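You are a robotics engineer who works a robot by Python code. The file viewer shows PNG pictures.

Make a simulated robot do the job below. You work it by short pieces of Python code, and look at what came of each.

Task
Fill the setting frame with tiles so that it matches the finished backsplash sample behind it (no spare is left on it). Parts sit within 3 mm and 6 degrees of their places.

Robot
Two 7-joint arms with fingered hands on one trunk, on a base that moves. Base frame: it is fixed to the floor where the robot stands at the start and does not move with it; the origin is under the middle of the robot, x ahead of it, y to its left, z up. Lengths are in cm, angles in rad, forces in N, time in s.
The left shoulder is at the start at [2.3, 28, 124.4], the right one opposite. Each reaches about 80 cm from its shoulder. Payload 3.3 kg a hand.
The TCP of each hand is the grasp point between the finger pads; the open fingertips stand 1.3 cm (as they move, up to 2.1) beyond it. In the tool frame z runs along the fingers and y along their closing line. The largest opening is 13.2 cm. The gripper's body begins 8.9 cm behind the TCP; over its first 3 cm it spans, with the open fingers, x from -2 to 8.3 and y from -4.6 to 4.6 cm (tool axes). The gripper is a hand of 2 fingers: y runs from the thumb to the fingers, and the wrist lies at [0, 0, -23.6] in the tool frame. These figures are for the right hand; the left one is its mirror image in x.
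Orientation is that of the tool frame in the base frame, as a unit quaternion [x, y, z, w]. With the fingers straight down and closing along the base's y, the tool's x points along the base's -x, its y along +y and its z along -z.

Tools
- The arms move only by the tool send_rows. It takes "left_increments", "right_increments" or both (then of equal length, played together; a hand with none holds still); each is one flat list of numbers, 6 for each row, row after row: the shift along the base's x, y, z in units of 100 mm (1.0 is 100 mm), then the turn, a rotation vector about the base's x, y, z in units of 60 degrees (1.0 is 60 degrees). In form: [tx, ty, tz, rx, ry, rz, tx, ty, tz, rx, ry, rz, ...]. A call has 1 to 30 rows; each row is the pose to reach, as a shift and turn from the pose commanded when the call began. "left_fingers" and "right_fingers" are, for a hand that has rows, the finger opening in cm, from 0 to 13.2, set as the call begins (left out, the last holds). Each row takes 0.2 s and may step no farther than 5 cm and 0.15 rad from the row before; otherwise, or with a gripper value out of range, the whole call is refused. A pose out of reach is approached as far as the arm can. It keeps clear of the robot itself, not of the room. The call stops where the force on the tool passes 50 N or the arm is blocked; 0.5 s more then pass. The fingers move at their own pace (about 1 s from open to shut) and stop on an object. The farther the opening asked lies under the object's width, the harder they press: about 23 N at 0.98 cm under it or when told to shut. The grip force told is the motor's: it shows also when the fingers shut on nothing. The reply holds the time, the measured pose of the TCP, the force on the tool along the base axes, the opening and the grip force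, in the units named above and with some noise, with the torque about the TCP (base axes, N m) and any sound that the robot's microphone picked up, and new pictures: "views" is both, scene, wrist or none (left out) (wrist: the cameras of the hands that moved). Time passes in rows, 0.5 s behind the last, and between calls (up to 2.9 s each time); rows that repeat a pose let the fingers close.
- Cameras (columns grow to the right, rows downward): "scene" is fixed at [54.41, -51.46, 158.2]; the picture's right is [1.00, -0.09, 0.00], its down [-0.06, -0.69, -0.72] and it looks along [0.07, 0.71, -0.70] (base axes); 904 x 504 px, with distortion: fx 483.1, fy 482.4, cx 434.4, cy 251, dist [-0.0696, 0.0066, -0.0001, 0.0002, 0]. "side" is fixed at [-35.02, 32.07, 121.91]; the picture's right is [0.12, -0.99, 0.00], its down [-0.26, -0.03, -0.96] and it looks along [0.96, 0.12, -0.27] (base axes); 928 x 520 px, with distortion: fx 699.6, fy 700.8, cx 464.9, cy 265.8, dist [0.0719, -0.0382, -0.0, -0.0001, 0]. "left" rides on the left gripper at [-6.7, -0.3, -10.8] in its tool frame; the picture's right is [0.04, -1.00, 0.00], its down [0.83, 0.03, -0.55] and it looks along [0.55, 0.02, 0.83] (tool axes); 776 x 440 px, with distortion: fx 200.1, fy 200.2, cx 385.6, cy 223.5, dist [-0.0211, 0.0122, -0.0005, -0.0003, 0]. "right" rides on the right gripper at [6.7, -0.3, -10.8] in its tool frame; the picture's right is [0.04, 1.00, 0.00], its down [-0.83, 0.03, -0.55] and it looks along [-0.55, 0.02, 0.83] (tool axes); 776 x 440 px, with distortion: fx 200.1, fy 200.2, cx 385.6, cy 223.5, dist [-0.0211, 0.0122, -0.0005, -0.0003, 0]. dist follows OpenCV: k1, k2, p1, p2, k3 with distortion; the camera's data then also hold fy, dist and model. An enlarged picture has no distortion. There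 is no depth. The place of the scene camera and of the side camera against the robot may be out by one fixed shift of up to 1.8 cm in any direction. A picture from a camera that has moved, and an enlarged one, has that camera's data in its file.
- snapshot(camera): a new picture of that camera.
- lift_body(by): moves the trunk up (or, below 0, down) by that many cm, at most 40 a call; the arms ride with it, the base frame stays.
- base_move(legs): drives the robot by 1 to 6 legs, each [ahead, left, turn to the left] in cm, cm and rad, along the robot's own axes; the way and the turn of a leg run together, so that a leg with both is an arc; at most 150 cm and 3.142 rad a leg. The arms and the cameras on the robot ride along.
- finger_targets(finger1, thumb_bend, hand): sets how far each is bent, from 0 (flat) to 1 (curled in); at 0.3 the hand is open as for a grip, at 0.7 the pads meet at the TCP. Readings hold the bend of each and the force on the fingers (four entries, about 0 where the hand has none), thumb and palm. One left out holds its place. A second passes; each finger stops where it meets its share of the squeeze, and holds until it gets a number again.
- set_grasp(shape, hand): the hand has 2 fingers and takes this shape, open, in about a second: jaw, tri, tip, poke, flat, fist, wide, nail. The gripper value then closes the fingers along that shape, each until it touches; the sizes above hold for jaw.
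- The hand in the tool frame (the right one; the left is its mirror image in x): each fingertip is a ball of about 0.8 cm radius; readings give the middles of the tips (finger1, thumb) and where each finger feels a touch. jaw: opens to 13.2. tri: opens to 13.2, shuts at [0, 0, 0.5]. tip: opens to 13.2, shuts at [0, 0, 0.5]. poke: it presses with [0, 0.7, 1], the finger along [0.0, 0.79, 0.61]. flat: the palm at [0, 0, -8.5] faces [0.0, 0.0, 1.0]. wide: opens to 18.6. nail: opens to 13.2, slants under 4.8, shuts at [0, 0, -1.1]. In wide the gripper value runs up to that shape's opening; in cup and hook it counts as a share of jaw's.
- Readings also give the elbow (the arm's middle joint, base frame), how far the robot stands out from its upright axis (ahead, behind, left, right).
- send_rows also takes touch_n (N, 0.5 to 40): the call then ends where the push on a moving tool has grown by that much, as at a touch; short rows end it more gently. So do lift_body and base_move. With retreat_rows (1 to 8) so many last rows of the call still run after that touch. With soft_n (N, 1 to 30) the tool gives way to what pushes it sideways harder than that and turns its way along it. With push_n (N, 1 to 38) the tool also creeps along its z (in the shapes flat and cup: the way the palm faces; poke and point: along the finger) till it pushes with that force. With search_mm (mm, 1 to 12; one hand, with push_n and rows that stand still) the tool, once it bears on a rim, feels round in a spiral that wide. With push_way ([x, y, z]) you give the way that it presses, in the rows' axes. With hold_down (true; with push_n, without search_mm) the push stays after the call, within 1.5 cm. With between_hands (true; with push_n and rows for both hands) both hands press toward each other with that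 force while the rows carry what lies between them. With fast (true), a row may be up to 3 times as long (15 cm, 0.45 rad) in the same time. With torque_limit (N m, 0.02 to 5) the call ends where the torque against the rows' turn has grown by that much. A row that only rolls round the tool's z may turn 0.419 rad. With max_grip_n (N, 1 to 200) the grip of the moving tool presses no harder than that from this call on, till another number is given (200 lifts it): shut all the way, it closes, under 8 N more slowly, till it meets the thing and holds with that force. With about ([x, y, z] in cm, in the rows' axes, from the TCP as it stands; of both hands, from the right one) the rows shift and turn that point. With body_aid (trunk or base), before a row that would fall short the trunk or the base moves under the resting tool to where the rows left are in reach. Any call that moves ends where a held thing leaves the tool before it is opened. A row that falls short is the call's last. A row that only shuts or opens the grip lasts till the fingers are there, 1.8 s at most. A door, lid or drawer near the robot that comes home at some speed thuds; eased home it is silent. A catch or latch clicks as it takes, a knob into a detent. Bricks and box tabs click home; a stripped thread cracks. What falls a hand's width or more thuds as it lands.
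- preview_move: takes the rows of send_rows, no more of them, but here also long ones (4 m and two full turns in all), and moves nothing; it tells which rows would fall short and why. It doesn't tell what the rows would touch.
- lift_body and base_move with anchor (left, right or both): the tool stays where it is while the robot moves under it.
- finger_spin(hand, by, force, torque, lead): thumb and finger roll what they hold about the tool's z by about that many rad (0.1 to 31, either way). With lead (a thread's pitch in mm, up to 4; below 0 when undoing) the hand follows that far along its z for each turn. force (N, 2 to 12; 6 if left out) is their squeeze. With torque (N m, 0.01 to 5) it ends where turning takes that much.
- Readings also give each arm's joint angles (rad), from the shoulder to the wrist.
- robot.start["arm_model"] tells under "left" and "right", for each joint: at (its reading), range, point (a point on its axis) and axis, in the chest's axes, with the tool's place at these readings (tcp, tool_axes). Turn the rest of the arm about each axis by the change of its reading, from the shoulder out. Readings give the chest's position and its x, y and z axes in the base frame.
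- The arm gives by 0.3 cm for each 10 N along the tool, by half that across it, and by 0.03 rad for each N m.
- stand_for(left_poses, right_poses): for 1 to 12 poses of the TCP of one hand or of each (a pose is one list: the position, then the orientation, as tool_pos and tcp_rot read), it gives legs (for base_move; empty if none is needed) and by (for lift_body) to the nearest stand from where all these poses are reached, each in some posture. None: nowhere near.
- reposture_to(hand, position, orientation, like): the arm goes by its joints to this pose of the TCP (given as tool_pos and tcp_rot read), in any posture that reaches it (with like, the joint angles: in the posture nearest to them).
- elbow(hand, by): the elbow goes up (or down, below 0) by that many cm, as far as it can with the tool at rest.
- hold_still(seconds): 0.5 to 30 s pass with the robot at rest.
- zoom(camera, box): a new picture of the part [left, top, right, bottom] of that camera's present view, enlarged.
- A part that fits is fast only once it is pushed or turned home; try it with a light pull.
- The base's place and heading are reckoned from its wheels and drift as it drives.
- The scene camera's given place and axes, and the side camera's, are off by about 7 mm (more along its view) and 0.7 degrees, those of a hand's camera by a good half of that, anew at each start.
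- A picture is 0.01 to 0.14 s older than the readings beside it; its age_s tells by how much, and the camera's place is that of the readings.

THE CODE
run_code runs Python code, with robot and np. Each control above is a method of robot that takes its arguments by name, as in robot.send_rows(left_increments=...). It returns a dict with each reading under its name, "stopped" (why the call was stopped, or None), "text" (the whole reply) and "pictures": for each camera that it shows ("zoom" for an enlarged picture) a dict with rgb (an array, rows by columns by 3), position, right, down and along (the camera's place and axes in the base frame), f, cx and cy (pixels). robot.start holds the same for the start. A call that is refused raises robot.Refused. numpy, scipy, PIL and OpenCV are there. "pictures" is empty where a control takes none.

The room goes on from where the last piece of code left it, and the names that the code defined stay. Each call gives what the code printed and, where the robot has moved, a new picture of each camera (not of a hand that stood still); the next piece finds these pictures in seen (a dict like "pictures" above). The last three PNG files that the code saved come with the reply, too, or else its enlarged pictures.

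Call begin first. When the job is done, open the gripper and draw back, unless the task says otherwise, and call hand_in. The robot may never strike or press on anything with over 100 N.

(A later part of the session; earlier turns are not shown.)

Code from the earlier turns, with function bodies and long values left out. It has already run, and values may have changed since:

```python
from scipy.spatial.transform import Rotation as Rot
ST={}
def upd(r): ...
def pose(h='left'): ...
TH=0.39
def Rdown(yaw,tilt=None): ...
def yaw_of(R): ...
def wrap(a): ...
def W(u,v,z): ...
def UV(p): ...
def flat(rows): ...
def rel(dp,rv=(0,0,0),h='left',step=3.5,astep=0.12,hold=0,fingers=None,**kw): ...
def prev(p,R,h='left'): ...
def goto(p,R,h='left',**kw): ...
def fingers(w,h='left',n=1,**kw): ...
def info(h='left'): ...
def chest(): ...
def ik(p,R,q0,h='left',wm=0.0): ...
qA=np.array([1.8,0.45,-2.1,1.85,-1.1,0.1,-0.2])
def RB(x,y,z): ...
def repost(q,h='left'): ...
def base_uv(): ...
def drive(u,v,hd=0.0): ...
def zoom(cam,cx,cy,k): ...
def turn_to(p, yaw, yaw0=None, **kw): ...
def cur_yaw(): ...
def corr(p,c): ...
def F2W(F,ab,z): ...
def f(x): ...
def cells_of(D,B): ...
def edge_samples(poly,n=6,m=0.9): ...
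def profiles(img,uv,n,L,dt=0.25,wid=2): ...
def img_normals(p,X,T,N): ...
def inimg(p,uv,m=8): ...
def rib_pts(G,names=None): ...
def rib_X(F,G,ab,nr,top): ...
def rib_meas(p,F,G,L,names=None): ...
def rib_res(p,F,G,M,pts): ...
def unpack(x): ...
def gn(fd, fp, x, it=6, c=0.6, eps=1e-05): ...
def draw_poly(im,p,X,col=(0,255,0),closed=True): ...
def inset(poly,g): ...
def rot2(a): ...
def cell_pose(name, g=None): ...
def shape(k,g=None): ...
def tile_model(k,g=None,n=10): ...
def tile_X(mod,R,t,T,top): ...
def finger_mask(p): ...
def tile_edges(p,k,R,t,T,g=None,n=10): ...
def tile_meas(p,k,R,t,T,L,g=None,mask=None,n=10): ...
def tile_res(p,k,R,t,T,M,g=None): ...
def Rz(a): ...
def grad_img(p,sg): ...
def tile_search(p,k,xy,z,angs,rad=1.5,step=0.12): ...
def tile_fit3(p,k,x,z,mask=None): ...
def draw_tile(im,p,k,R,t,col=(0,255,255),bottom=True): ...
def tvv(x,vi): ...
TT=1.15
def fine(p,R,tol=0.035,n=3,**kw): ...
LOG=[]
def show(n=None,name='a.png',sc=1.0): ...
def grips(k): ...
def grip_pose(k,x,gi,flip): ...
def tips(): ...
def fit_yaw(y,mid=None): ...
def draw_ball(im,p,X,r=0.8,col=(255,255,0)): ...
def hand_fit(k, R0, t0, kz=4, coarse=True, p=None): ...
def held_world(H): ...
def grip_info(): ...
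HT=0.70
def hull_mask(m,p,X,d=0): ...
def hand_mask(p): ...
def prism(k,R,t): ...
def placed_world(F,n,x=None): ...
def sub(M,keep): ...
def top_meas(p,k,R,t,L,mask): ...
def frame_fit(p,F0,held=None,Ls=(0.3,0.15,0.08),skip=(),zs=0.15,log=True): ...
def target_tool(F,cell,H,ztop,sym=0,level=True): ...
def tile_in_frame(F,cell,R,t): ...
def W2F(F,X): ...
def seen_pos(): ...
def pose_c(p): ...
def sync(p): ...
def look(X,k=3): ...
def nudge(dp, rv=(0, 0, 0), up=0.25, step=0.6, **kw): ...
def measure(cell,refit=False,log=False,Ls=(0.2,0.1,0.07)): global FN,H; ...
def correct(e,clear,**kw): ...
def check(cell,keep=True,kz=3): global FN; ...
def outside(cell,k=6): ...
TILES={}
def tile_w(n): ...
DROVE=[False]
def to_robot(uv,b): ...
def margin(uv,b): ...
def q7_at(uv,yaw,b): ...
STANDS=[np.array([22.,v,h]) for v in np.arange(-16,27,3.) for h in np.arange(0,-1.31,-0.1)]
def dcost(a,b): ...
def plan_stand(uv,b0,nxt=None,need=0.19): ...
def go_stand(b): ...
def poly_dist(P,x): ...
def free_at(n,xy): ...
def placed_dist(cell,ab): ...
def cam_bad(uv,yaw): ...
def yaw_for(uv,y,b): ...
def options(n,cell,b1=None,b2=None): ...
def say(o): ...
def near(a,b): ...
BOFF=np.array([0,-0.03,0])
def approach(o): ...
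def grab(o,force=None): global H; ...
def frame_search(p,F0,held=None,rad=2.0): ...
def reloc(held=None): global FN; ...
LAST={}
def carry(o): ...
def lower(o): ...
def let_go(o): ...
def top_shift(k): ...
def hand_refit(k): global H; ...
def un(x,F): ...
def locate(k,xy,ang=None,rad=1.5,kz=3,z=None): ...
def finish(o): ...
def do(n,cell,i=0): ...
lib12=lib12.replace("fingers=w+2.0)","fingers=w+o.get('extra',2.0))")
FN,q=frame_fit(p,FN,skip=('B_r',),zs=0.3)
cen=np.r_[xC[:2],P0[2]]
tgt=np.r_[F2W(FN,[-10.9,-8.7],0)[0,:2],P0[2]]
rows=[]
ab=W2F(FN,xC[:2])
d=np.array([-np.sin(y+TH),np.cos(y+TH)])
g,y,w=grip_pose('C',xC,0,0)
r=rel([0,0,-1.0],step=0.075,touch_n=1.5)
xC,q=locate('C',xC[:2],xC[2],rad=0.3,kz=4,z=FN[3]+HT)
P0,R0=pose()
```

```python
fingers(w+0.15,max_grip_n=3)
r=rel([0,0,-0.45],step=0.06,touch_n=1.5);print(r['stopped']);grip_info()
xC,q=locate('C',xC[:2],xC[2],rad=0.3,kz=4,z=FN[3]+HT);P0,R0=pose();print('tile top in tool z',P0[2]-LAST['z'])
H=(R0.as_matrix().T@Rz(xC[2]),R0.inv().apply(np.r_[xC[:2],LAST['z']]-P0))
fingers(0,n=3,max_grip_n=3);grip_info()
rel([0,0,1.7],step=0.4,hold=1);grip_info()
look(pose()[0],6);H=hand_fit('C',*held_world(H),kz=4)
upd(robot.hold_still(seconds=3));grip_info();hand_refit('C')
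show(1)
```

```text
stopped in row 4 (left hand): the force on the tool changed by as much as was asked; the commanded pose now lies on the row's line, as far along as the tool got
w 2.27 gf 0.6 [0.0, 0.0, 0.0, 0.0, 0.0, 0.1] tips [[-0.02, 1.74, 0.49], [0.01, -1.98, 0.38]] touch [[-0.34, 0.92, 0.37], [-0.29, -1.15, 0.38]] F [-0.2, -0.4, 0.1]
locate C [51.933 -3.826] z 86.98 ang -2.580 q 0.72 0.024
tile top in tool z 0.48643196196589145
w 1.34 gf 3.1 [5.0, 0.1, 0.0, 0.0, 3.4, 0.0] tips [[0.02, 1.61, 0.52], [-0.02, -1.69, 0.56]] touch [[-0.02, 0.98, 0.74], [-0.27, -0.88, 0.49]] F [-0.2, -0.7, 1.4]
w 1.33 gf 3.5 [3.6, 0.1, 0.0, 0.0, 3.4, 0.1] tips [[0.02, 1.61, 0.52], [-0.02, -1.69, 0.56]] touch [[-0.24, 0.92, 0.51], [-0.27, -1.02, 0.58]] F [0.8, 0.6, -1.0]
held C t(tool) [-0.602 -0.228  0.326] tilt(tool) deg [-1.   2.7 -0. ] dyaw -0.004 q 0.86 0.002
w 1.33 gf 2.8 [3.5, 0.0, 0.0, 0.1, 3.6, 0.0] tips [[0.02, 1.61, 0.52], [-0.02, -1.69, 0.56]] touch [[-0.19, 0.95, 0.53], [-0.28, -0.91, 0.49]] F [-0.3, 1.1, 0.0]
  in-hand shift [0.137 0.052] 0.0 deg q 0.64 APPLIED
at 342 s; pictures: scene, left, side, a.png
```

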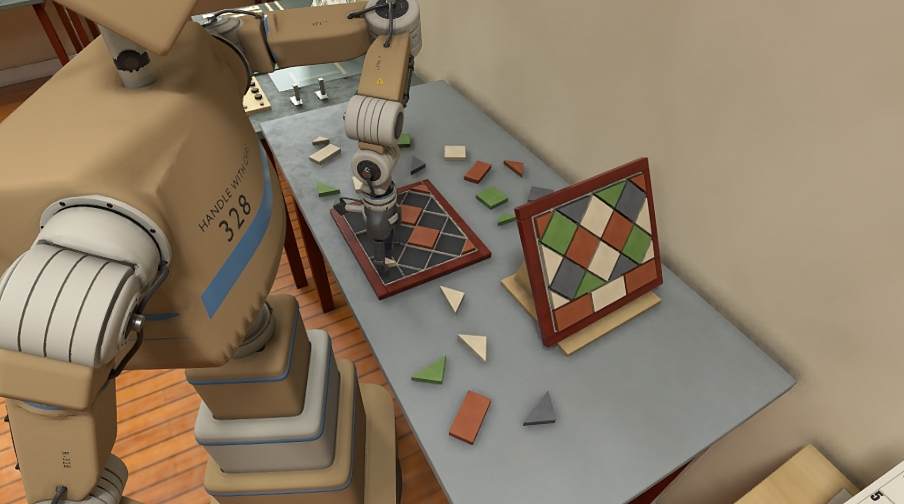

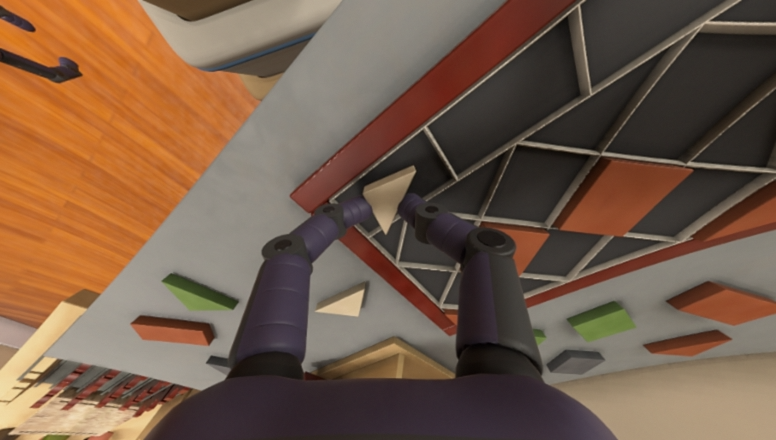

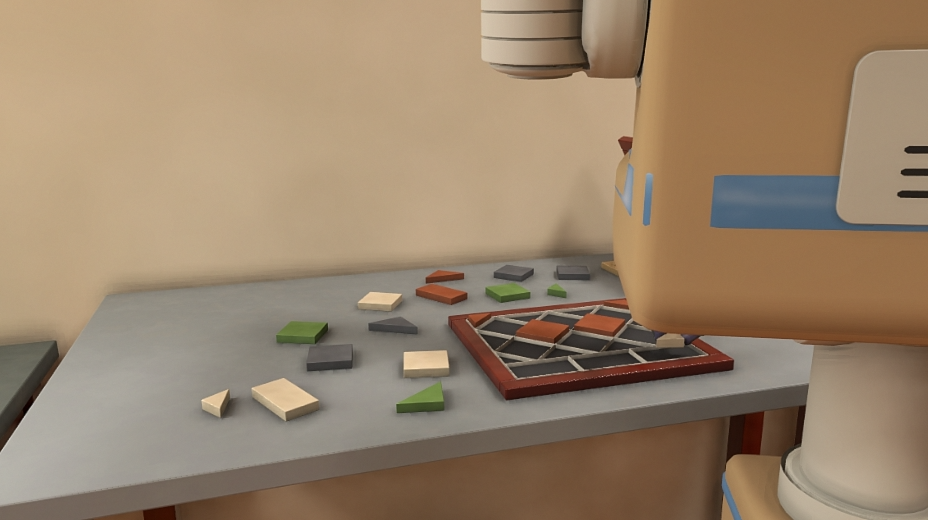

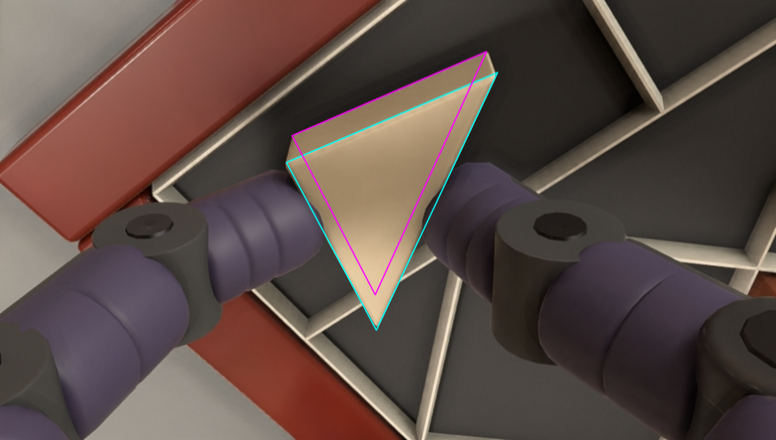

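```python
H=hand_fit('C',*held_world(H),kz=4)
lib15=r'''
def holding():
    f=ST['left_finger forces']
    if min(f[0],f[4])<0.6: grip_info();raise RuntimeError('not holding')
def hand_refit(k):
    # compare the tile's own pixels with the picture taken at the last full fit
    global H
    holding();p=look(held_world(H)[1],3 if k in'SB' else 4);R0,t0=held_world(H)
    x,q,_=top_shift(k);Rm=pose()[1].as_matrix();d=np.r_[Rm.T[:2,:2]@x[:2],x[2]]
    if LAST.get('refH') is not H: LAST['refH']=H;LAST['ref']=d;return 1
    d=d-LAST['ref'];print('  in-hand shift',d[:2],'%.1f deg q %.2f'%(np.degrees(d[2]),q))
    LAST['shift']=d
    return q
def align(o,c0):
    cell=o['cell'];e=measure(cell,Ls=(0.35,0.2,0.1,0.07))
    for i in range(5):
        correct(e,c0);holding();e=measure(cell)
        if np.abs(e[:2]).max()<0.05 and abs(e[2])<0.7 and abs(e[3]-c0)<0.2: break
    o['e']=e;o['c0']=c0
    if np.abs(e[:2]).max()>0.1: raise RuntimeError('not aligned')
def carry(o,cl=4.0):
    global H
    cell=o['cell'];k=cell[0];hand_refit(k)
    go_stand(o['b2']);holding()
    def tgt(cl):
        P,R=target_tool(FN,cell,H,FN[3]+TT+cl,o['sym'],level=False);return P,near(yaw_of(R),o['y2'])
    P,y=tgt(cl);P0=pose()[0]
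    if P0[2]<P[2]-0.3: rel([0,0,P[2]-P0[2]],step=1.0)
    turn_to(P,y,step=2.0,astep=0.09);holding()
    if DROVE[0]: reloc(k)
    P,y=tgt(2.2);goto(P,Rdown(y),step=1.0,hold=1)
    q=hand_refit(k);d=LAST['shift']
    if np.linalg.norm(d[:2])>0.06 or abs(d[2])>0.02 or q<0.5:
        H=hand_fit(k,*held_world(H),coarse=False,kz=3 if k in'SB' else 4);hand_refit(k)
    align(o,(HT if min(o['pd'])<0.75 else 0)+0.45)
'''
open('lib15.py','w').write(lib15); exec(lib15)
o=dict(n='cC2',cell='C_n_r',sym=0.0,y2=2.76,pd=[9,9],b2=base_uv(),w=1.93)
carry(o,cl=1.5);e=lower(o)
if np.abs(e[:2]).max()<0.1: let_go(o)
show(2,sc=0.75)
```

```text
held C t(tool) [-0.607 -0.227  0.316] tilt(tool) deg [-0.8  2.6 -0. ] dyaw 0.001 q 0.86 0.002
  in-hand shift [-0.03   0.029] 0.5 deg q 0.64
  err a,b,deg,clear [-0.     0.225  0.231  2.189] fit 131 0.95
  err a,b,deg,clear [-0.103 -0.02   0.262  0.383] fit 105 0.94
  err a,b,deg,clear [ 0.02  -0.042  0.205  0.511] fit 108 0.94
touch True [4.5, 0.0, 0.0, 0.0, 3.6, 0.0] [-0.4, -0.4, 0.8]
  in-hand shift [-0.038  0.012] 0.6 deg q 0.71
  err a,b,deg,clear [0.077 0.006 0.237 0.292] fit 105 0.95
check C_n_r a,b,deg [0.035 0.015 0.129] q 0.93 med 0.011
at 351 s; pictures: scene, left, side, a.png
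```

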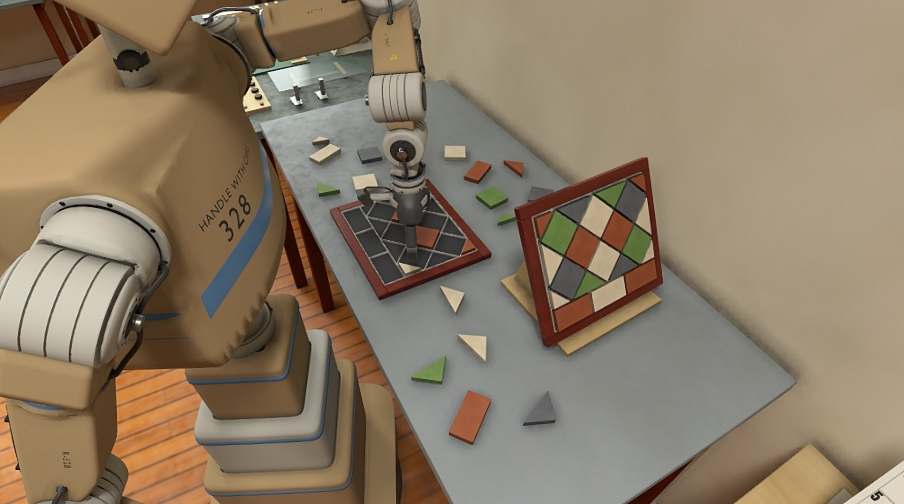

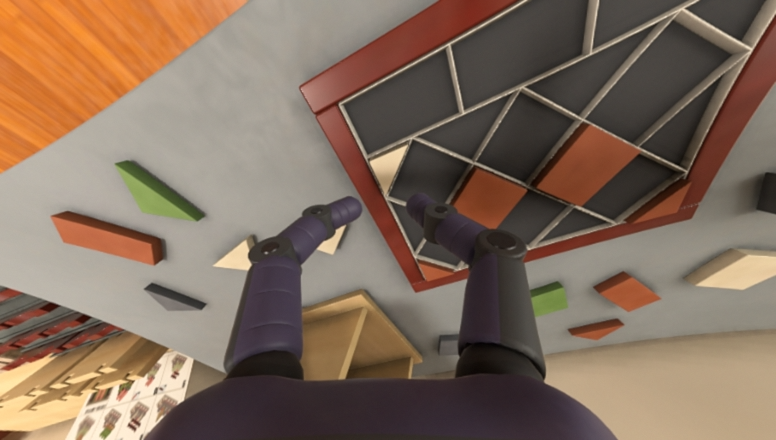

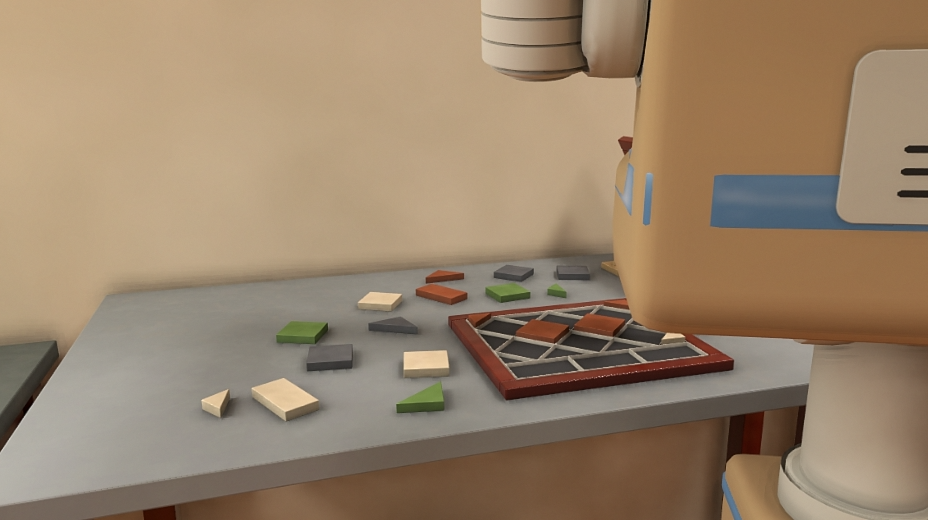

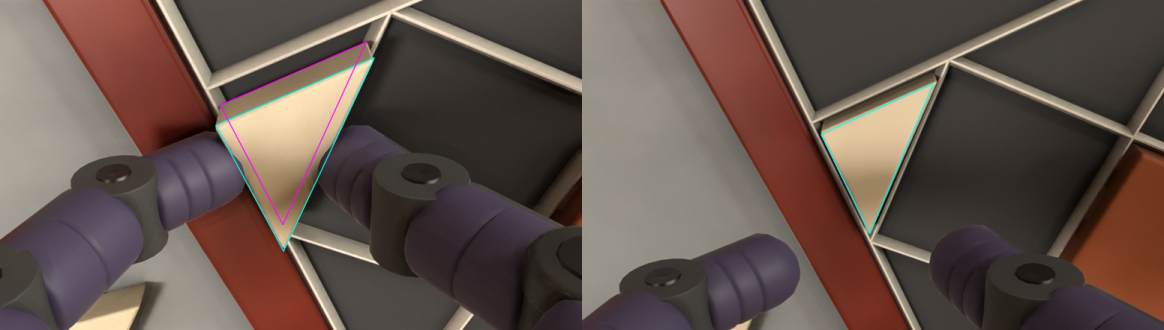

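```python
lib16=r'''
def grab(o,force=None):
    global H
    k=TILES[o['n']][0];x=o['x'];zt=LAST['z']
    g,y,w=grip_pose(k,x,o['gi'],o['fl']);R=Rdown(y);P0,R0=pose()
    nudge(np.r_[g,zt+1.0]+R.apply(BOFF)-P0,[0,0,wrap(y-yaw_of(R0))],step=0.5)
    for i in range(3):
        r=rel([0,0,-1.1],step=0.075,touch_n=1.8)
        if not r['stopped']: grip_info();raise RuntimeError('no touch')
        x,q=locate(k,x[:2],x[2],rad=0.3,kz=3);LOG.pop();o['x']=x
        P0,R0=pose();g,y,w=grip_pose(k,x,o['gi'],o['fl']);off=R0.inv().apply(np.r_[g,P0[2]]-P0)+BOFF;dz=P0[2]-LAST['z']
        print('grip off (tool)',off[:2],'top at tool z %.2f'%dz,ST.get('left_touch'))
        if abs(off[0])<0.13 and abs(off[1])<0.16: break
        if i<2: nudge(R0.apply(off)+[0,0,0.3])
    if dz>(0.58 if k in'SB' else 0.50): raise RuntimeError('shallow grip')
    H=(R0.as_matrix().T@Rz(x[2]),R0.inv().apply(np.r_[x[:2],LAST['z']]-P0))
    r=fingers(0,n=3,max_grip_n=force or {'C':3,'H':4,'S':6,'B':6}[k])
    r=rel([0,0,2.0],step=0.5,hold=1);grip_info();holding()
    if abs(ST['left_gripper_width']-w+0.25)>0.5: raise RuntimeError('odd width')
    look(pose()[0],6);H=hand_fit(k,*held_world(H),kz=3 if k in'SB' else 4)
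    o['from']=TILES.pop(o['n'])
    if H[2][0]<0.5 or H[1][2]>(0.62 if k in'SB' else 0.47): raise RuntimeError('odd hold')
'''
open('lib16.py','w').write(lib16)
lib12=lib12.replace("if P[2]<95.5: rel([0,0,96-P[2]],step=2.0)","if P[2]<92: rel([0,0,92.5-P[2]],step=1.5)").replace("turn_to(RB(31,16,97),y,step=3.0)","turn_to(RB(31,17,92.5),y,step=2.2,astep=0.09)")
open('lib12.py','w').write(lib12)
def reload():
    for f in('lib12','lib13','lib14','lib15','lib16'): exec(open(f+'.py').read(),globals())
reload()
do('cC1','C_n_l');show(sc=0.6)
```

```text
cC1 C_n_l cost 0.32 gi 1 yaw 2.61 -> 3.55 free 1.4 pd [5.58 8.85] q7 [0.4 2. ] b1 [22. 14.  0.] 0.21 b2 [22. 14.  0.]
drove to [21.914 13.621  0.004] 
locate C [54.781 50.109] z 86.22 ang 1.431 q 1.00 0.009
locate C [54.778 50.025] z 86.24 ang 1.431 q 0.97 0.005
locate C [54.915 50.041] z 86.12 ang 1.432 q 0.93 0.003
grip off (tool) [ 0.049 -0.127] top at tool z 0.29 [[0.12, 2.7, 1.37], [0.03, -3.23, 1.34]]
w 1.66 gf 3.4 [3.0, 0.1, 0.0, 0.0, 3.1, 0.0] tips [[0.0, 1.81, 0.49], [-0.05, -1.65, 0.49]] touch [[-0.24, 1.18, 0.51], [-0.28, -1.0, 0.49]] F [-0.1, 0.9, -1.1]
held C t(tool) [-0.249  0.371  0.343] tilt(tool) deg [ 6.6 -1.  -0. ] dyaw 0.049 q 0.86 0.003
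reloc shift [ 0.062 -0.184  0.004 -0.07 ] (266, 0.981203007518797, 0.1419333327512335)
  in-hand shift [-0.036 -0.054] -1.1 deg q 0.88
held C t(tool) [-0.34   0.3    0.281] tilt(tool) deg [ 0.8  2.1 -0. ] dyaw -0.038 q 0.89 0.002
  err a,b,deg,clear [-0.095 -0.008 -2.134  2.146] fit 158 0.97
  err a,b,deg,clear [ 0.001 -0.046 -0.178  0.451] fit 114 0.96
touch True [2.9, 0.0, 0.0, 0.1, 3.7, 0.0] [-0.1, -0.2, 0.3]
  in-hand shift [0.001 0.002] -0.1 deg q 0.79
  err a,b,deg,clear [-0.043 -0.01  -0.218  0.309] fit 115 0.95
check C_n_l a,b,deg [ 0.003 -0.019 -0.516] q 0.95 med 0.004
at 378 s; pictures: scene, right, left, side, a.png
```

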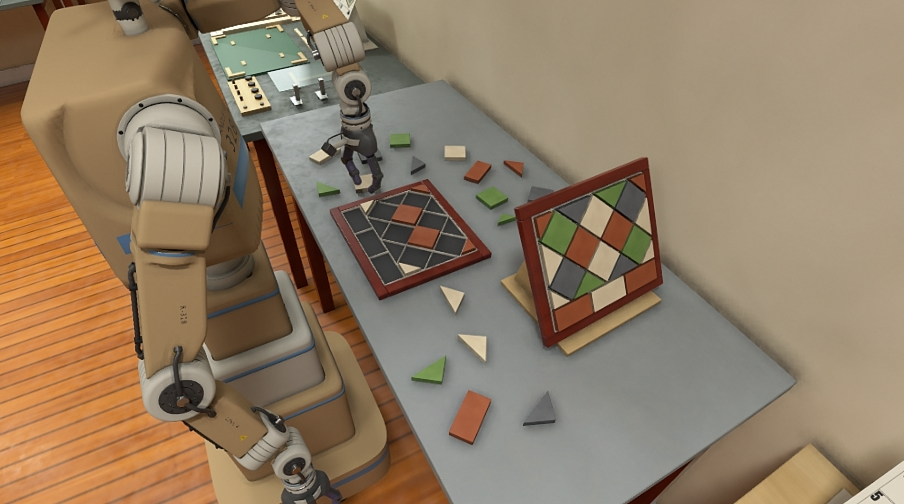

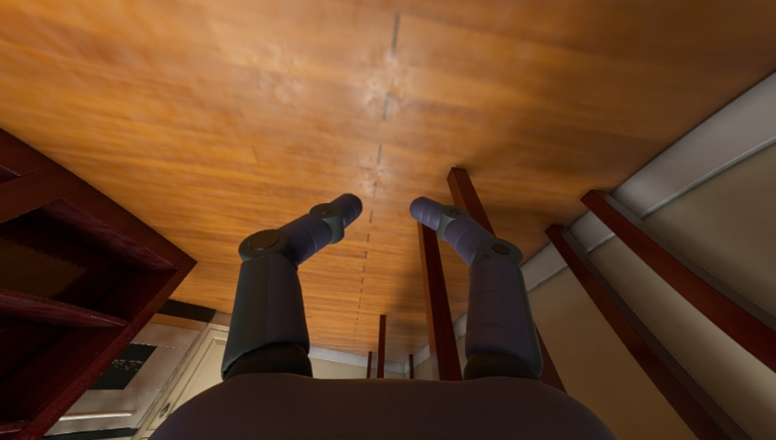

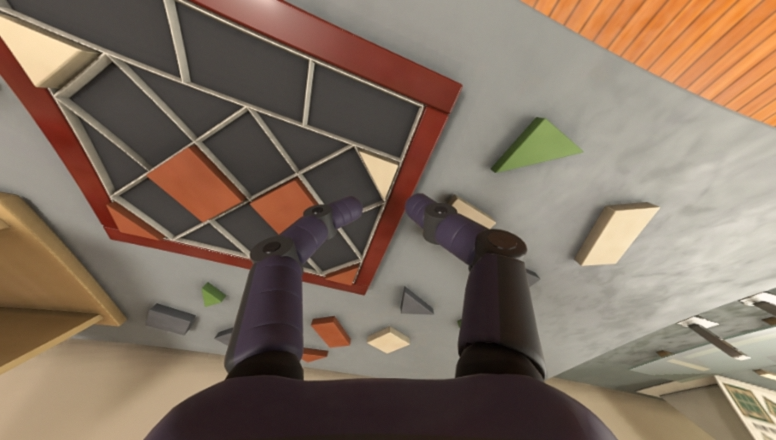

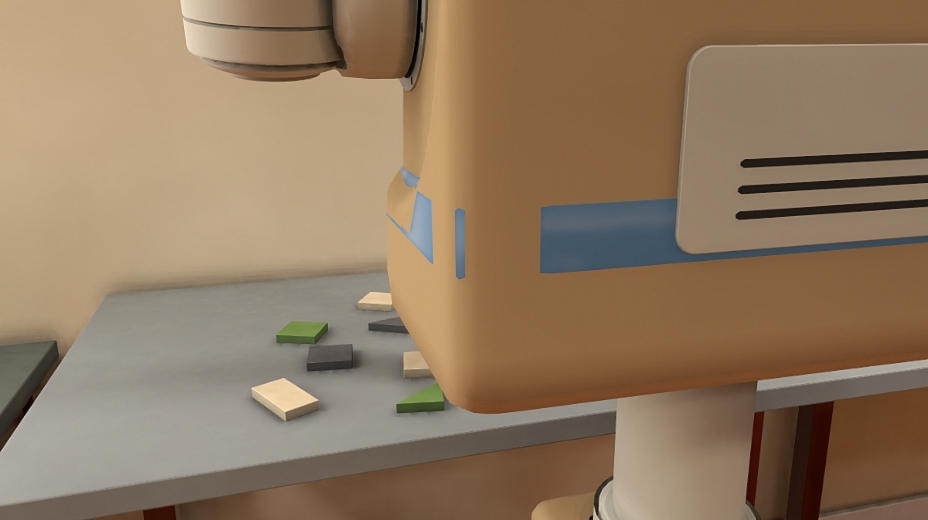

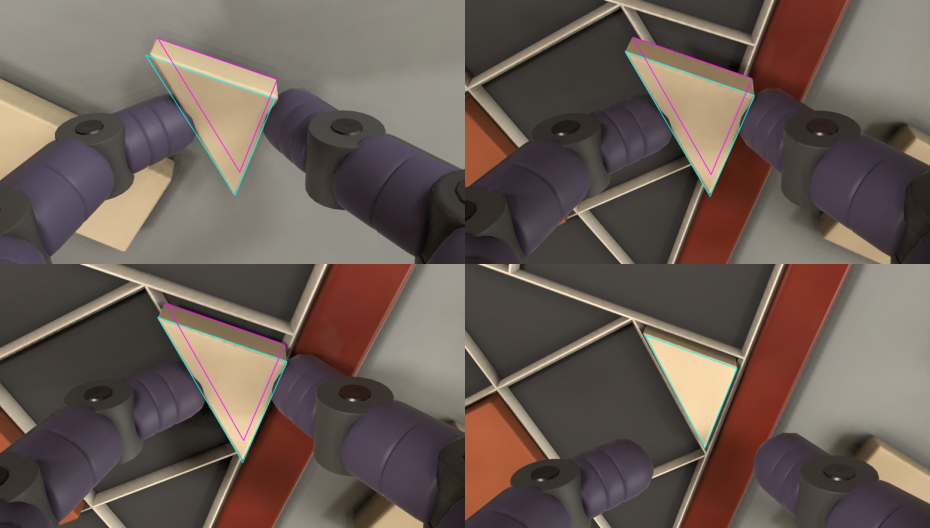

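```python
lib8=open('lib8.py').read().replace("lambda x:x/np.array([.5,.5,.15,.1,.1,.3])","lambda x:np.r_[x[[0,1,2,5]]/np.array([.5,.5,.1,.3]),(pose()[1].inv().apply(np.cross([0,0,1],un(x)[0][:,2]))[:2])/np.array([.002,.02])]")
open('lib8.py','w').write(lib8);exec(lib8)
do('gS1','S_f_l');show(sc=0.6)
```

```text
gS1 S_f_l cost 0.21 gi 1 yaw 2.74 -> 0.80 free 4.7 pd [3.34 3.35] q7 [ 0.4 -1. ] b1 [22.  14.  -0.2] 0.26 b2 [22.  14.  -0.2]
drove to [22.022 13.804 -0.206] 
locate S [74.463 40.015] z 85.98 ang -0.400 q 1.00 0.008
locate S [74.427 40.043] z 85.95 ang -0.400 q 1.00 0.010
locate S [74.567 40.046] z 85.93 ang -0.399 q 0.98 0.009
grip off (tool) [-0.083  0.054] top at tool z 0.41 [None, [-0.56, -2.39, 1.38]]
w 4.96 gf 5.6 [5.8, 0.0, 0.0, 0.0, 5.8, 0.1] tips [[-0.01, 3.4, 0.5], [0.02, -3.27, 0.45]] touch [[-0.07, 2.83, 0.5], [0.0, -2.73, 0.49]] F [-0.5, -0.3, -1.1]
held S t(tool) [-0.063  0.065  0.551] tilt(tool) deg [-0.1  1.2 -0. ] dyaw -0.001 q 0.90 0.003
reloc shift [-0.087 -0.004  0.     0.011] (222, 0.9774774774774775, 0.25228305632895276)
  in-hand shift [0.071 0.03 ] 0.4 deg q 0.68
held S t(tool) [-0.053  0.098  0.583] tilt(tool) deg [ 0.   1.1 -0. ] dyaw 0.004 q 0.90 0.002
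  err a,b,deg,clear [-0.052  0.023  0.333  2.165] fit 163 0.97
  err a,b,deg,clear [ 0.009 -0.015 -0.158  0.428] fit 120 1.00
touch True [6.9, 0.0, 0.1, 0.0, 5.7, 0.0] [-1.2, -0.8, 0.7]
  in-hand shift [0.006 0.006] 0.1 deg q 0.71
  err a,b,deg,clear [ 0.073 -0.007 -0.207 -0.414] fit 103 0.97
check S_f_l a,b,deg [ 0.007 -0.019 -0.067] q 0.95 med 0.006
at 412 s; pictures: scene, right, left, side, a.png
```

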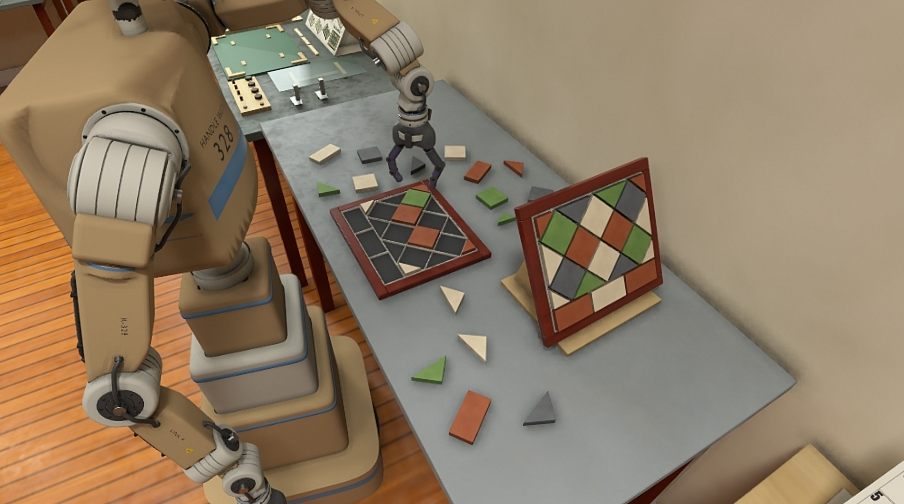

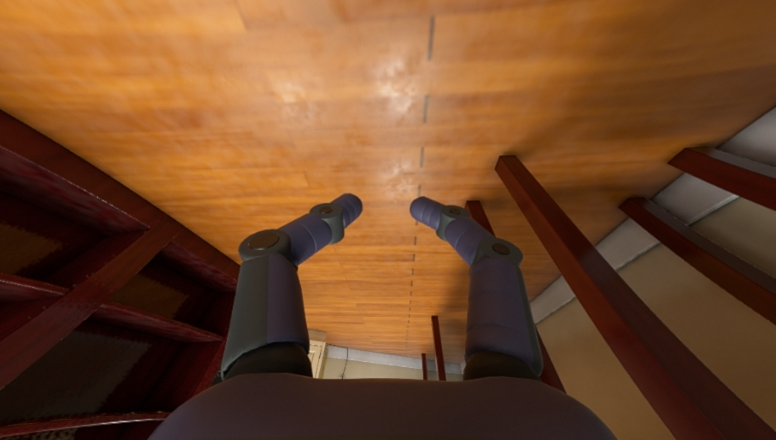

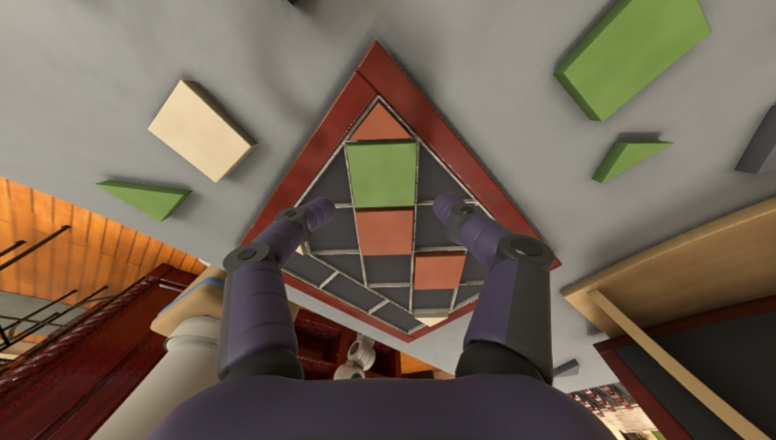

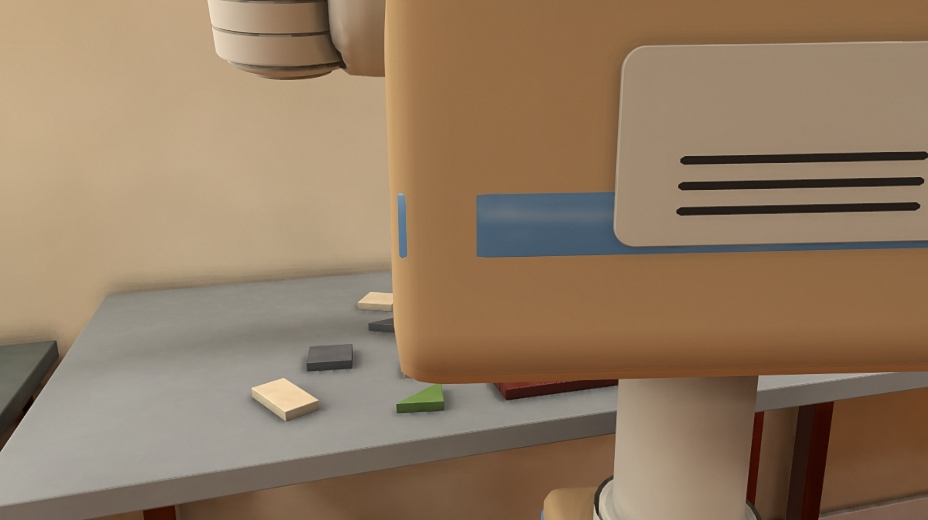

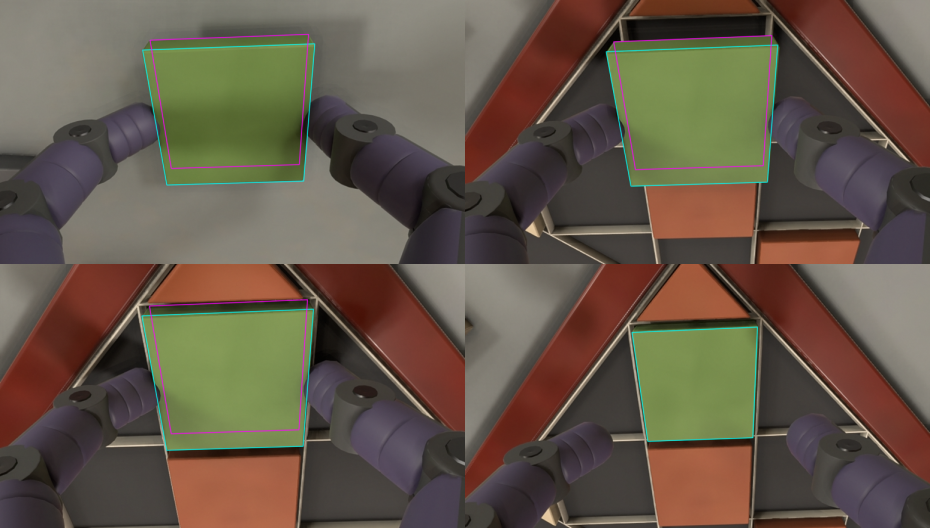

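```python
for n in ('kS2','kS3','cS2','tB1','gS2','kH2','tB2'):
    k,x=tile_w(n);uv=UV(x[:2]);b=max(STANDS,key=lambda b:margin(uv,b));print(n,uv,'ang %.2f'%wrap(x[2]-TH),b,'%.2f'%margin(uv,b),to_robot(uv,b))
k,x=tile_w('kS2');uv=UV(x[:2]);res=[]
for b in [np.array([23,v,h]) for v in(5,15,25) for h in(-0.7,-0.9,-1.1)]:
    r_=to_robot(uv,b)
    for yaw in (0.81,2.38,-0.76):
        for tl in (0,0.2,0.35):
            # lean about the closing line so that the wrist comes toward the robot
            R=Rot.from_euler('z',yaw-b[2])*Rot.from_quat([0,1,0,0]);sg=np.sign(R.apply([1,0,0])[:2]@(r_-[2,28]))
            Rt=R*Rot.from_rotvec([0,sg*tl,0])
            q,e,m=ik(np.r_[r_-[0.7,0],-38],Rt.as_matrix(),np.r_[qA[:6],yaw-b[2]-2.5],wm=0.2)
            if e<0.2: res.append((min(m.min(),(q[3]-0.45)*0.6),b,yaw,sg*tl,q))
for r_ in sorted(res,key=lambda a:-a[0])[:8]: print('%.2f'%r_[0],*r_[1:])
for r_ in sorted([a for a in res if abs(a[3])<0.25],key=lambda a:-a[0])[:4]: print('%.2f'%r_[0],*r_[1:])
```

```text
kS2 [94.385  2.055] ang 0.82 [22. -4. -1.] 0.06 [34.015 64.181]
kS3 [91.603 -7.981] ang -0.32 [22. -7. -1.] 0.11 [38.433 58.039]
cS2 [84.931 27.464] ang 1.09 [22.  23.  -0.7] 0.21 [45.257 43.956]
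tB1 [85.929 17.498] ang 0.60 [22.  17.  -0.8] 0.19 [44.182 46.207]
gS2 [83.723  6.771] ang 0.17 [22.   5.  -0.7] 0.23 [46.067 41.117]
kH2 [ 62.494 -43.143] ang -1.16 [ 22. -16.  -1.] 0.33 [44.719 19.409]
tB2 [ 52.075 -38.779] ang 0.67 [ 22.  -16.   -1.1] 0.38 [33.942 16.471]
0.57 [23.   5.  -1.1] 2.38 0.35 [ 0.745  1.496 -1.091  1.493 -0.892 -0.133  0.289]
0.48 [23.  15.  -1.1] 2.38 0.35 [ 1.231  1.203 -1.489  1.271 -0.986 -0.174  0.36 ]
0.46 [23.   5.  -0.9] 2.38 0.35 [ 1.274  1.118 -1.526  1.225 -0.978 -0.122  0.208]
0.38 [23.   5.  -1.1] 2.38 0.2 [ 1.268  1.367 -1.56   1.274 -1.089 -0.023  0.249]
0.32 [23.  15.  -1.1] 2.38 0.2 [ 1.433  1.037 -1.753  0.988 -1.093  0.044  0.325]
0.29 [23.   5.  -0.9] 2.38 0.2 [ 1.449  0.939 -1.778  0.942 -1.085  0.086  0.186]
0.25 [23.  15.  -0.9] 2.38 0.35 [ 1.355  0.771 -1.589  0.865 -1.005 -0.086  0.218]
0.24 [23.   5.  -1.1] 2.38 0.0 [ 1.53   1.091 -1.992  0.856 -1.207  0.28   0.159]
0.38 [23.   5.  -1.1] 2.38 0.2 [ 1.268  1.367 -1.56   1.274 -1.089 -0.023  0.249]
0.32 [23.  15.  -1.1] 2.38 0.2 [ 1.433  1.037 -1.753  0.988 -1.093  0.044  0.325]
0.29 [23.   5.  -0.9] 2.38 0.2 [ 1.449  0.939 -1.778  0.942 -1.085  0.086  0.186]
0.24 [23.   5.  -1.1] 2.38 0.0 [ 1.53   1.091 -1.992  0.856 -1.207  0.28   0.159]
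at 412 s; pictures: none, as the robot has not moved
```

```python
b1=np.array([23,3,-1.1])
os_=options('kS2','S_f_r',b1=b1)
for o_ in os_[:4]: say(o_)
o=[a for a in os_ if abs(a['y']-2.38)<0.2][0];say(o)
go_stand(b1);k,x=tile_w('kS2')
turn_to(pose()[0],2.0)
print(prev(np.r_[x[:2],93],Rdown(2.38)),'|',prev(np.r_[x[:2],86.4],Rdown(2.38)))
```

```text
kS2 S_f_r cost 0.20 gi 0 yaw 2.39 -> 2.37 free 2.9 pd [3.3  3.35] q7 [0.1 1.3] b1 [23.   3.  -1.1] 0.05 b2 [22.  8. -1.]
kS2 S_f_r cost 0.30 gi 0 yaw 2.39 -> -0.77 free 2.9 pd [3.35 3.3 ] q7 [ 0.1 -1.8] b1 [23.   3.  -1.1] 0.05 b2 [22.  8. -1.]
kS2 S_f_r cost 0.32 gi 1 yaw 3.96 -> 2.37 free 3.8 pd [3.3  3.35] q7 [1.7 1.3] b1 [23.   3.  -1.1] 0.05 b2 [22.  8. -1.]
kS2 S_f_r cost 0.35 gi 1 yaw 0.82 -> -0.77 free 3.8 pd [3.35 3.3 ] q7 [-1.4 -1.8] b1 [23.   3.  -1.1] 0.05 b2 [22.  8. -1.]
kS2 S_f_r cost 0.20 gi 0 yaw 2.39 -> 2.37 free 2.9 pd [3.3  3.35] q7 [0.1 1.3] b1 [23.   3.  -1.1] 0.05 b2 [22.  8. -1.]
drove to [22.945  3.056 -1.11 ] 
every row is in reach | every row is in reach
at 423 s; pictures: scene, right, left, side
```

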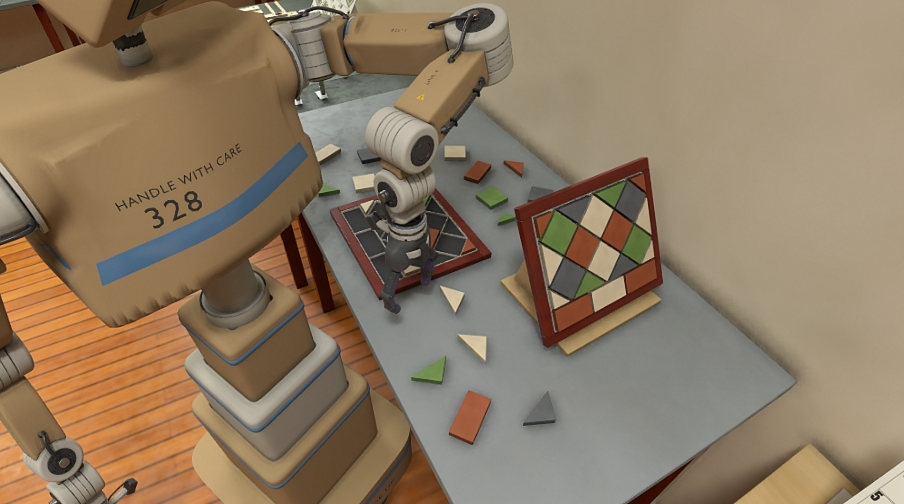

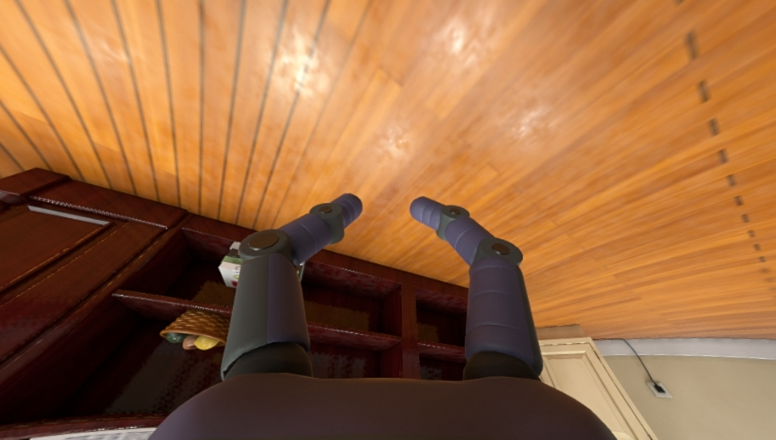

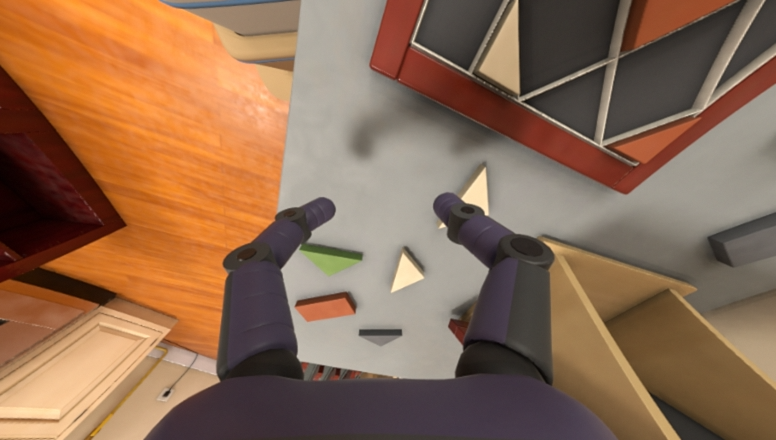

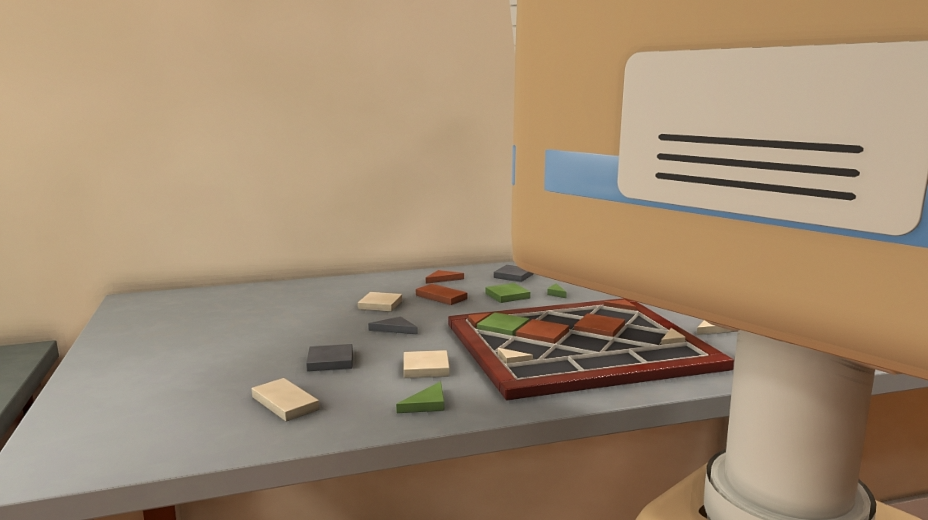

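```python
lib17=r'''
def turn_to(p,yaw,**kw):
    p0,R0=pose();y0=cur_yaw();p=np.array(p,float);a,b=UV(p0)[:2],UV(p)[:2];way=[p]
    def dist(x): return np.hypot(max(69-x[0],0),max(x[1]+15,0,-37-x[1]))
    dm=min(dist(a+(b-a)*s) for s in np.linspace(0,1,30))
    if dm<min(11,dist(a)-0.5,dist(b)-0.5) and np.linalg.norm(a-b)>10:
        wp=(57,-34) if max(a[1],b[1])<-20 else (57,-22) if min(a[1],b[1])<-30 else (61,-4)
        way=[W(*wp,(p[2]+p0[2])/2),p]
    Ls=np.cumsum([np.linalg.norm(q-r)+1e-3 for q,r in zip(way,[p0]+way[:-1])]);pa,ya=p0,y0
    for q,L in zip(way,Ls):
        yb=y0+(yaw-y0)*L/Ls[-1];n=max(1,int(np.ceil(max(abs(yb-ya)/(kw.get('astep',0.12)*26),np.linalg.norm(q-pa)/(kw.get('step',3.5)*26),abs(yb-ya)/2.5))))
        for i in range(1,n+1):
            t=pa+(q-pa)*i/n;r=goto(t,Rdown(ya+(yb-ya)*i/n),**kw)
            if np.linalg.norm(pose()[0]-t)>1.0: raise RuntimeError('fell short')
        pa,ya=q,yb
    return r
'''
open('lib17.py','w').write(lib17);exec(lib17)
o['b1']=base_uv();approach(o);info();grab(o);show(sc=0.6)
```

```text
goto err 0.85 0.007 time: 425.9
left_tool_pos: [57.99, 18.65, 92.92]
left_tcp_rot: [0.95, -0.312, 0.0, 0.002]
left_force: [-0.6, -0.4, -0.1]
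left_ft_torque: [-0.05, 0.0, 0.03]
left_gripper_width: 7.48
left_finger_force: 0.1
left_shape: jaw
left_bend: [0.47, 0.48]
left_finger forces: [0.0, 0.1, 0.0, 0.1, 0.0, 0.0]
left_
locate S [94.404  1.496] z 86.02 ang 0.808 q 0.92 0.011
locate S [94.621  1.543] z 86.12 ang 0.812 q 0.94 0.014
left uvz [94.555  1.569 88.085] yaw 2.392 zaxis [ 0.001 -0.001 -1.   ] q [1.724, 1.164, -2.22, 1.019, -1.141, 0.312, 0.258] w 7.48 F [0.5, 0.5, -1.0] gf 0.0
locate S [94.468  1.481] z 85.99 ang 0.808 q 0.74 0.007
grip off (tool) [0.004 0.019] top at tool z 0.40 [[0.14, 4.68, 1.39], None]
w 5.06 gf 6.4 [5.3, 0.1, 0.0, 0.0, 5.4, 0.0] tips [[0.04, 3.49, 0.5], [0.03, -3.4, 0.52]] touch [[0.01, 2.73, 0.53], [-0.01, -2.66, 0.51]] F [-0.4, -0.4, -1.0]
held S t(tool) [-0.025  0.135  0.51 ] tilt(tool) deg [0.1 1.3 0. ] dyaw 0.011 q 0.90 0.004
at 439 s; pictures: scene, left, side, a.png
```

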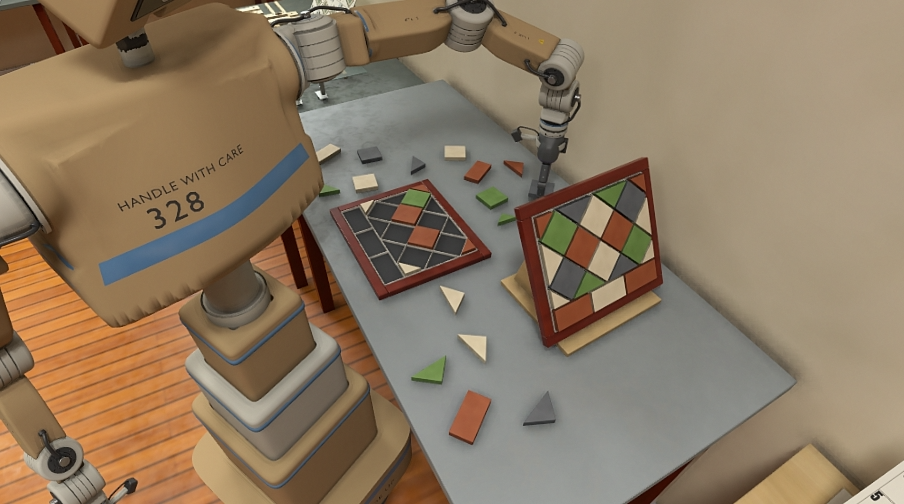

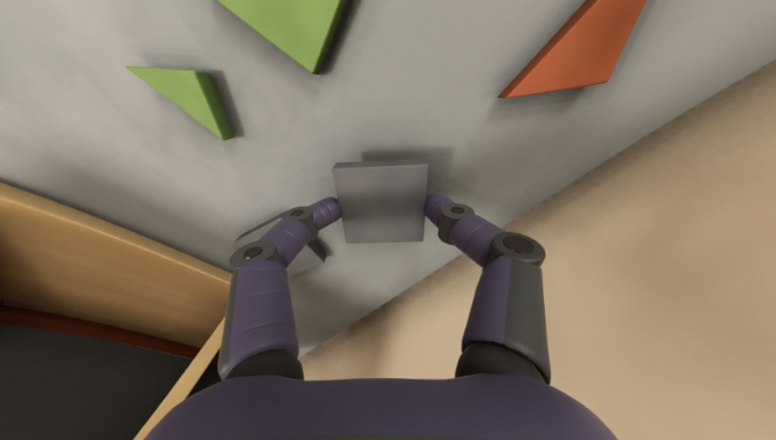

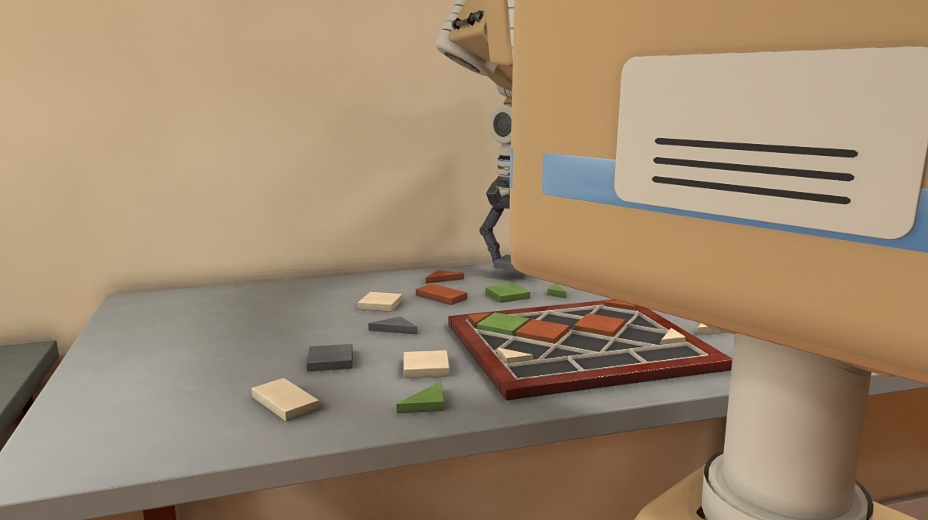

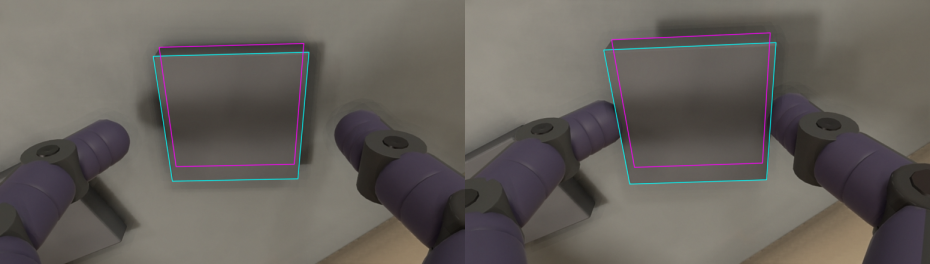

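```python
lib17=lib17.replace("(61,-4)","(66,-4.5)");open('lib17.py','w').write(lib17);exec(lib17)
o['b2']=np.array([22,-4,-0.6]);print(margin(UV(F2W(FN,cell_pose('S_f_r')[0],0)[0]),o['b2']))
finish(o);show(sc=0.6)
```

```text
0.32114376078065116
drove to [22.142 -3.869 -0.595] 
reloc shift [ 0.007 -0.325 -0.011  0.087] (180, 0.9666666666666667, 0.2418601309487589)
  in-hand shift [0.01  0.011] -0.1 deg q 0.89
  err a,b,deg,clear [-0.034 -0.037 -0.201  2.192] fit 81 0.99
  err a,b,deg,clear [ 0.001 -0.011 -0.184  0.429] fit 85 0.95
touch True [5.7, 0.0, 0.1, 0.0, 6.4, 0.1] [0.7, 0.3, 0.9]
  in-hand shift [ 0.06  -0.008] 0.4 deg q 0.82
  err a,b,deg,clear [-0.051  0.002 -0.219 -0.384] fit 90 0.91
check S_f_r a,b,deg [-0.003 -0.039 -0.194] q 0.82 med 0.007
at 462 s; pictures: scene, right, left, side, a.png
```

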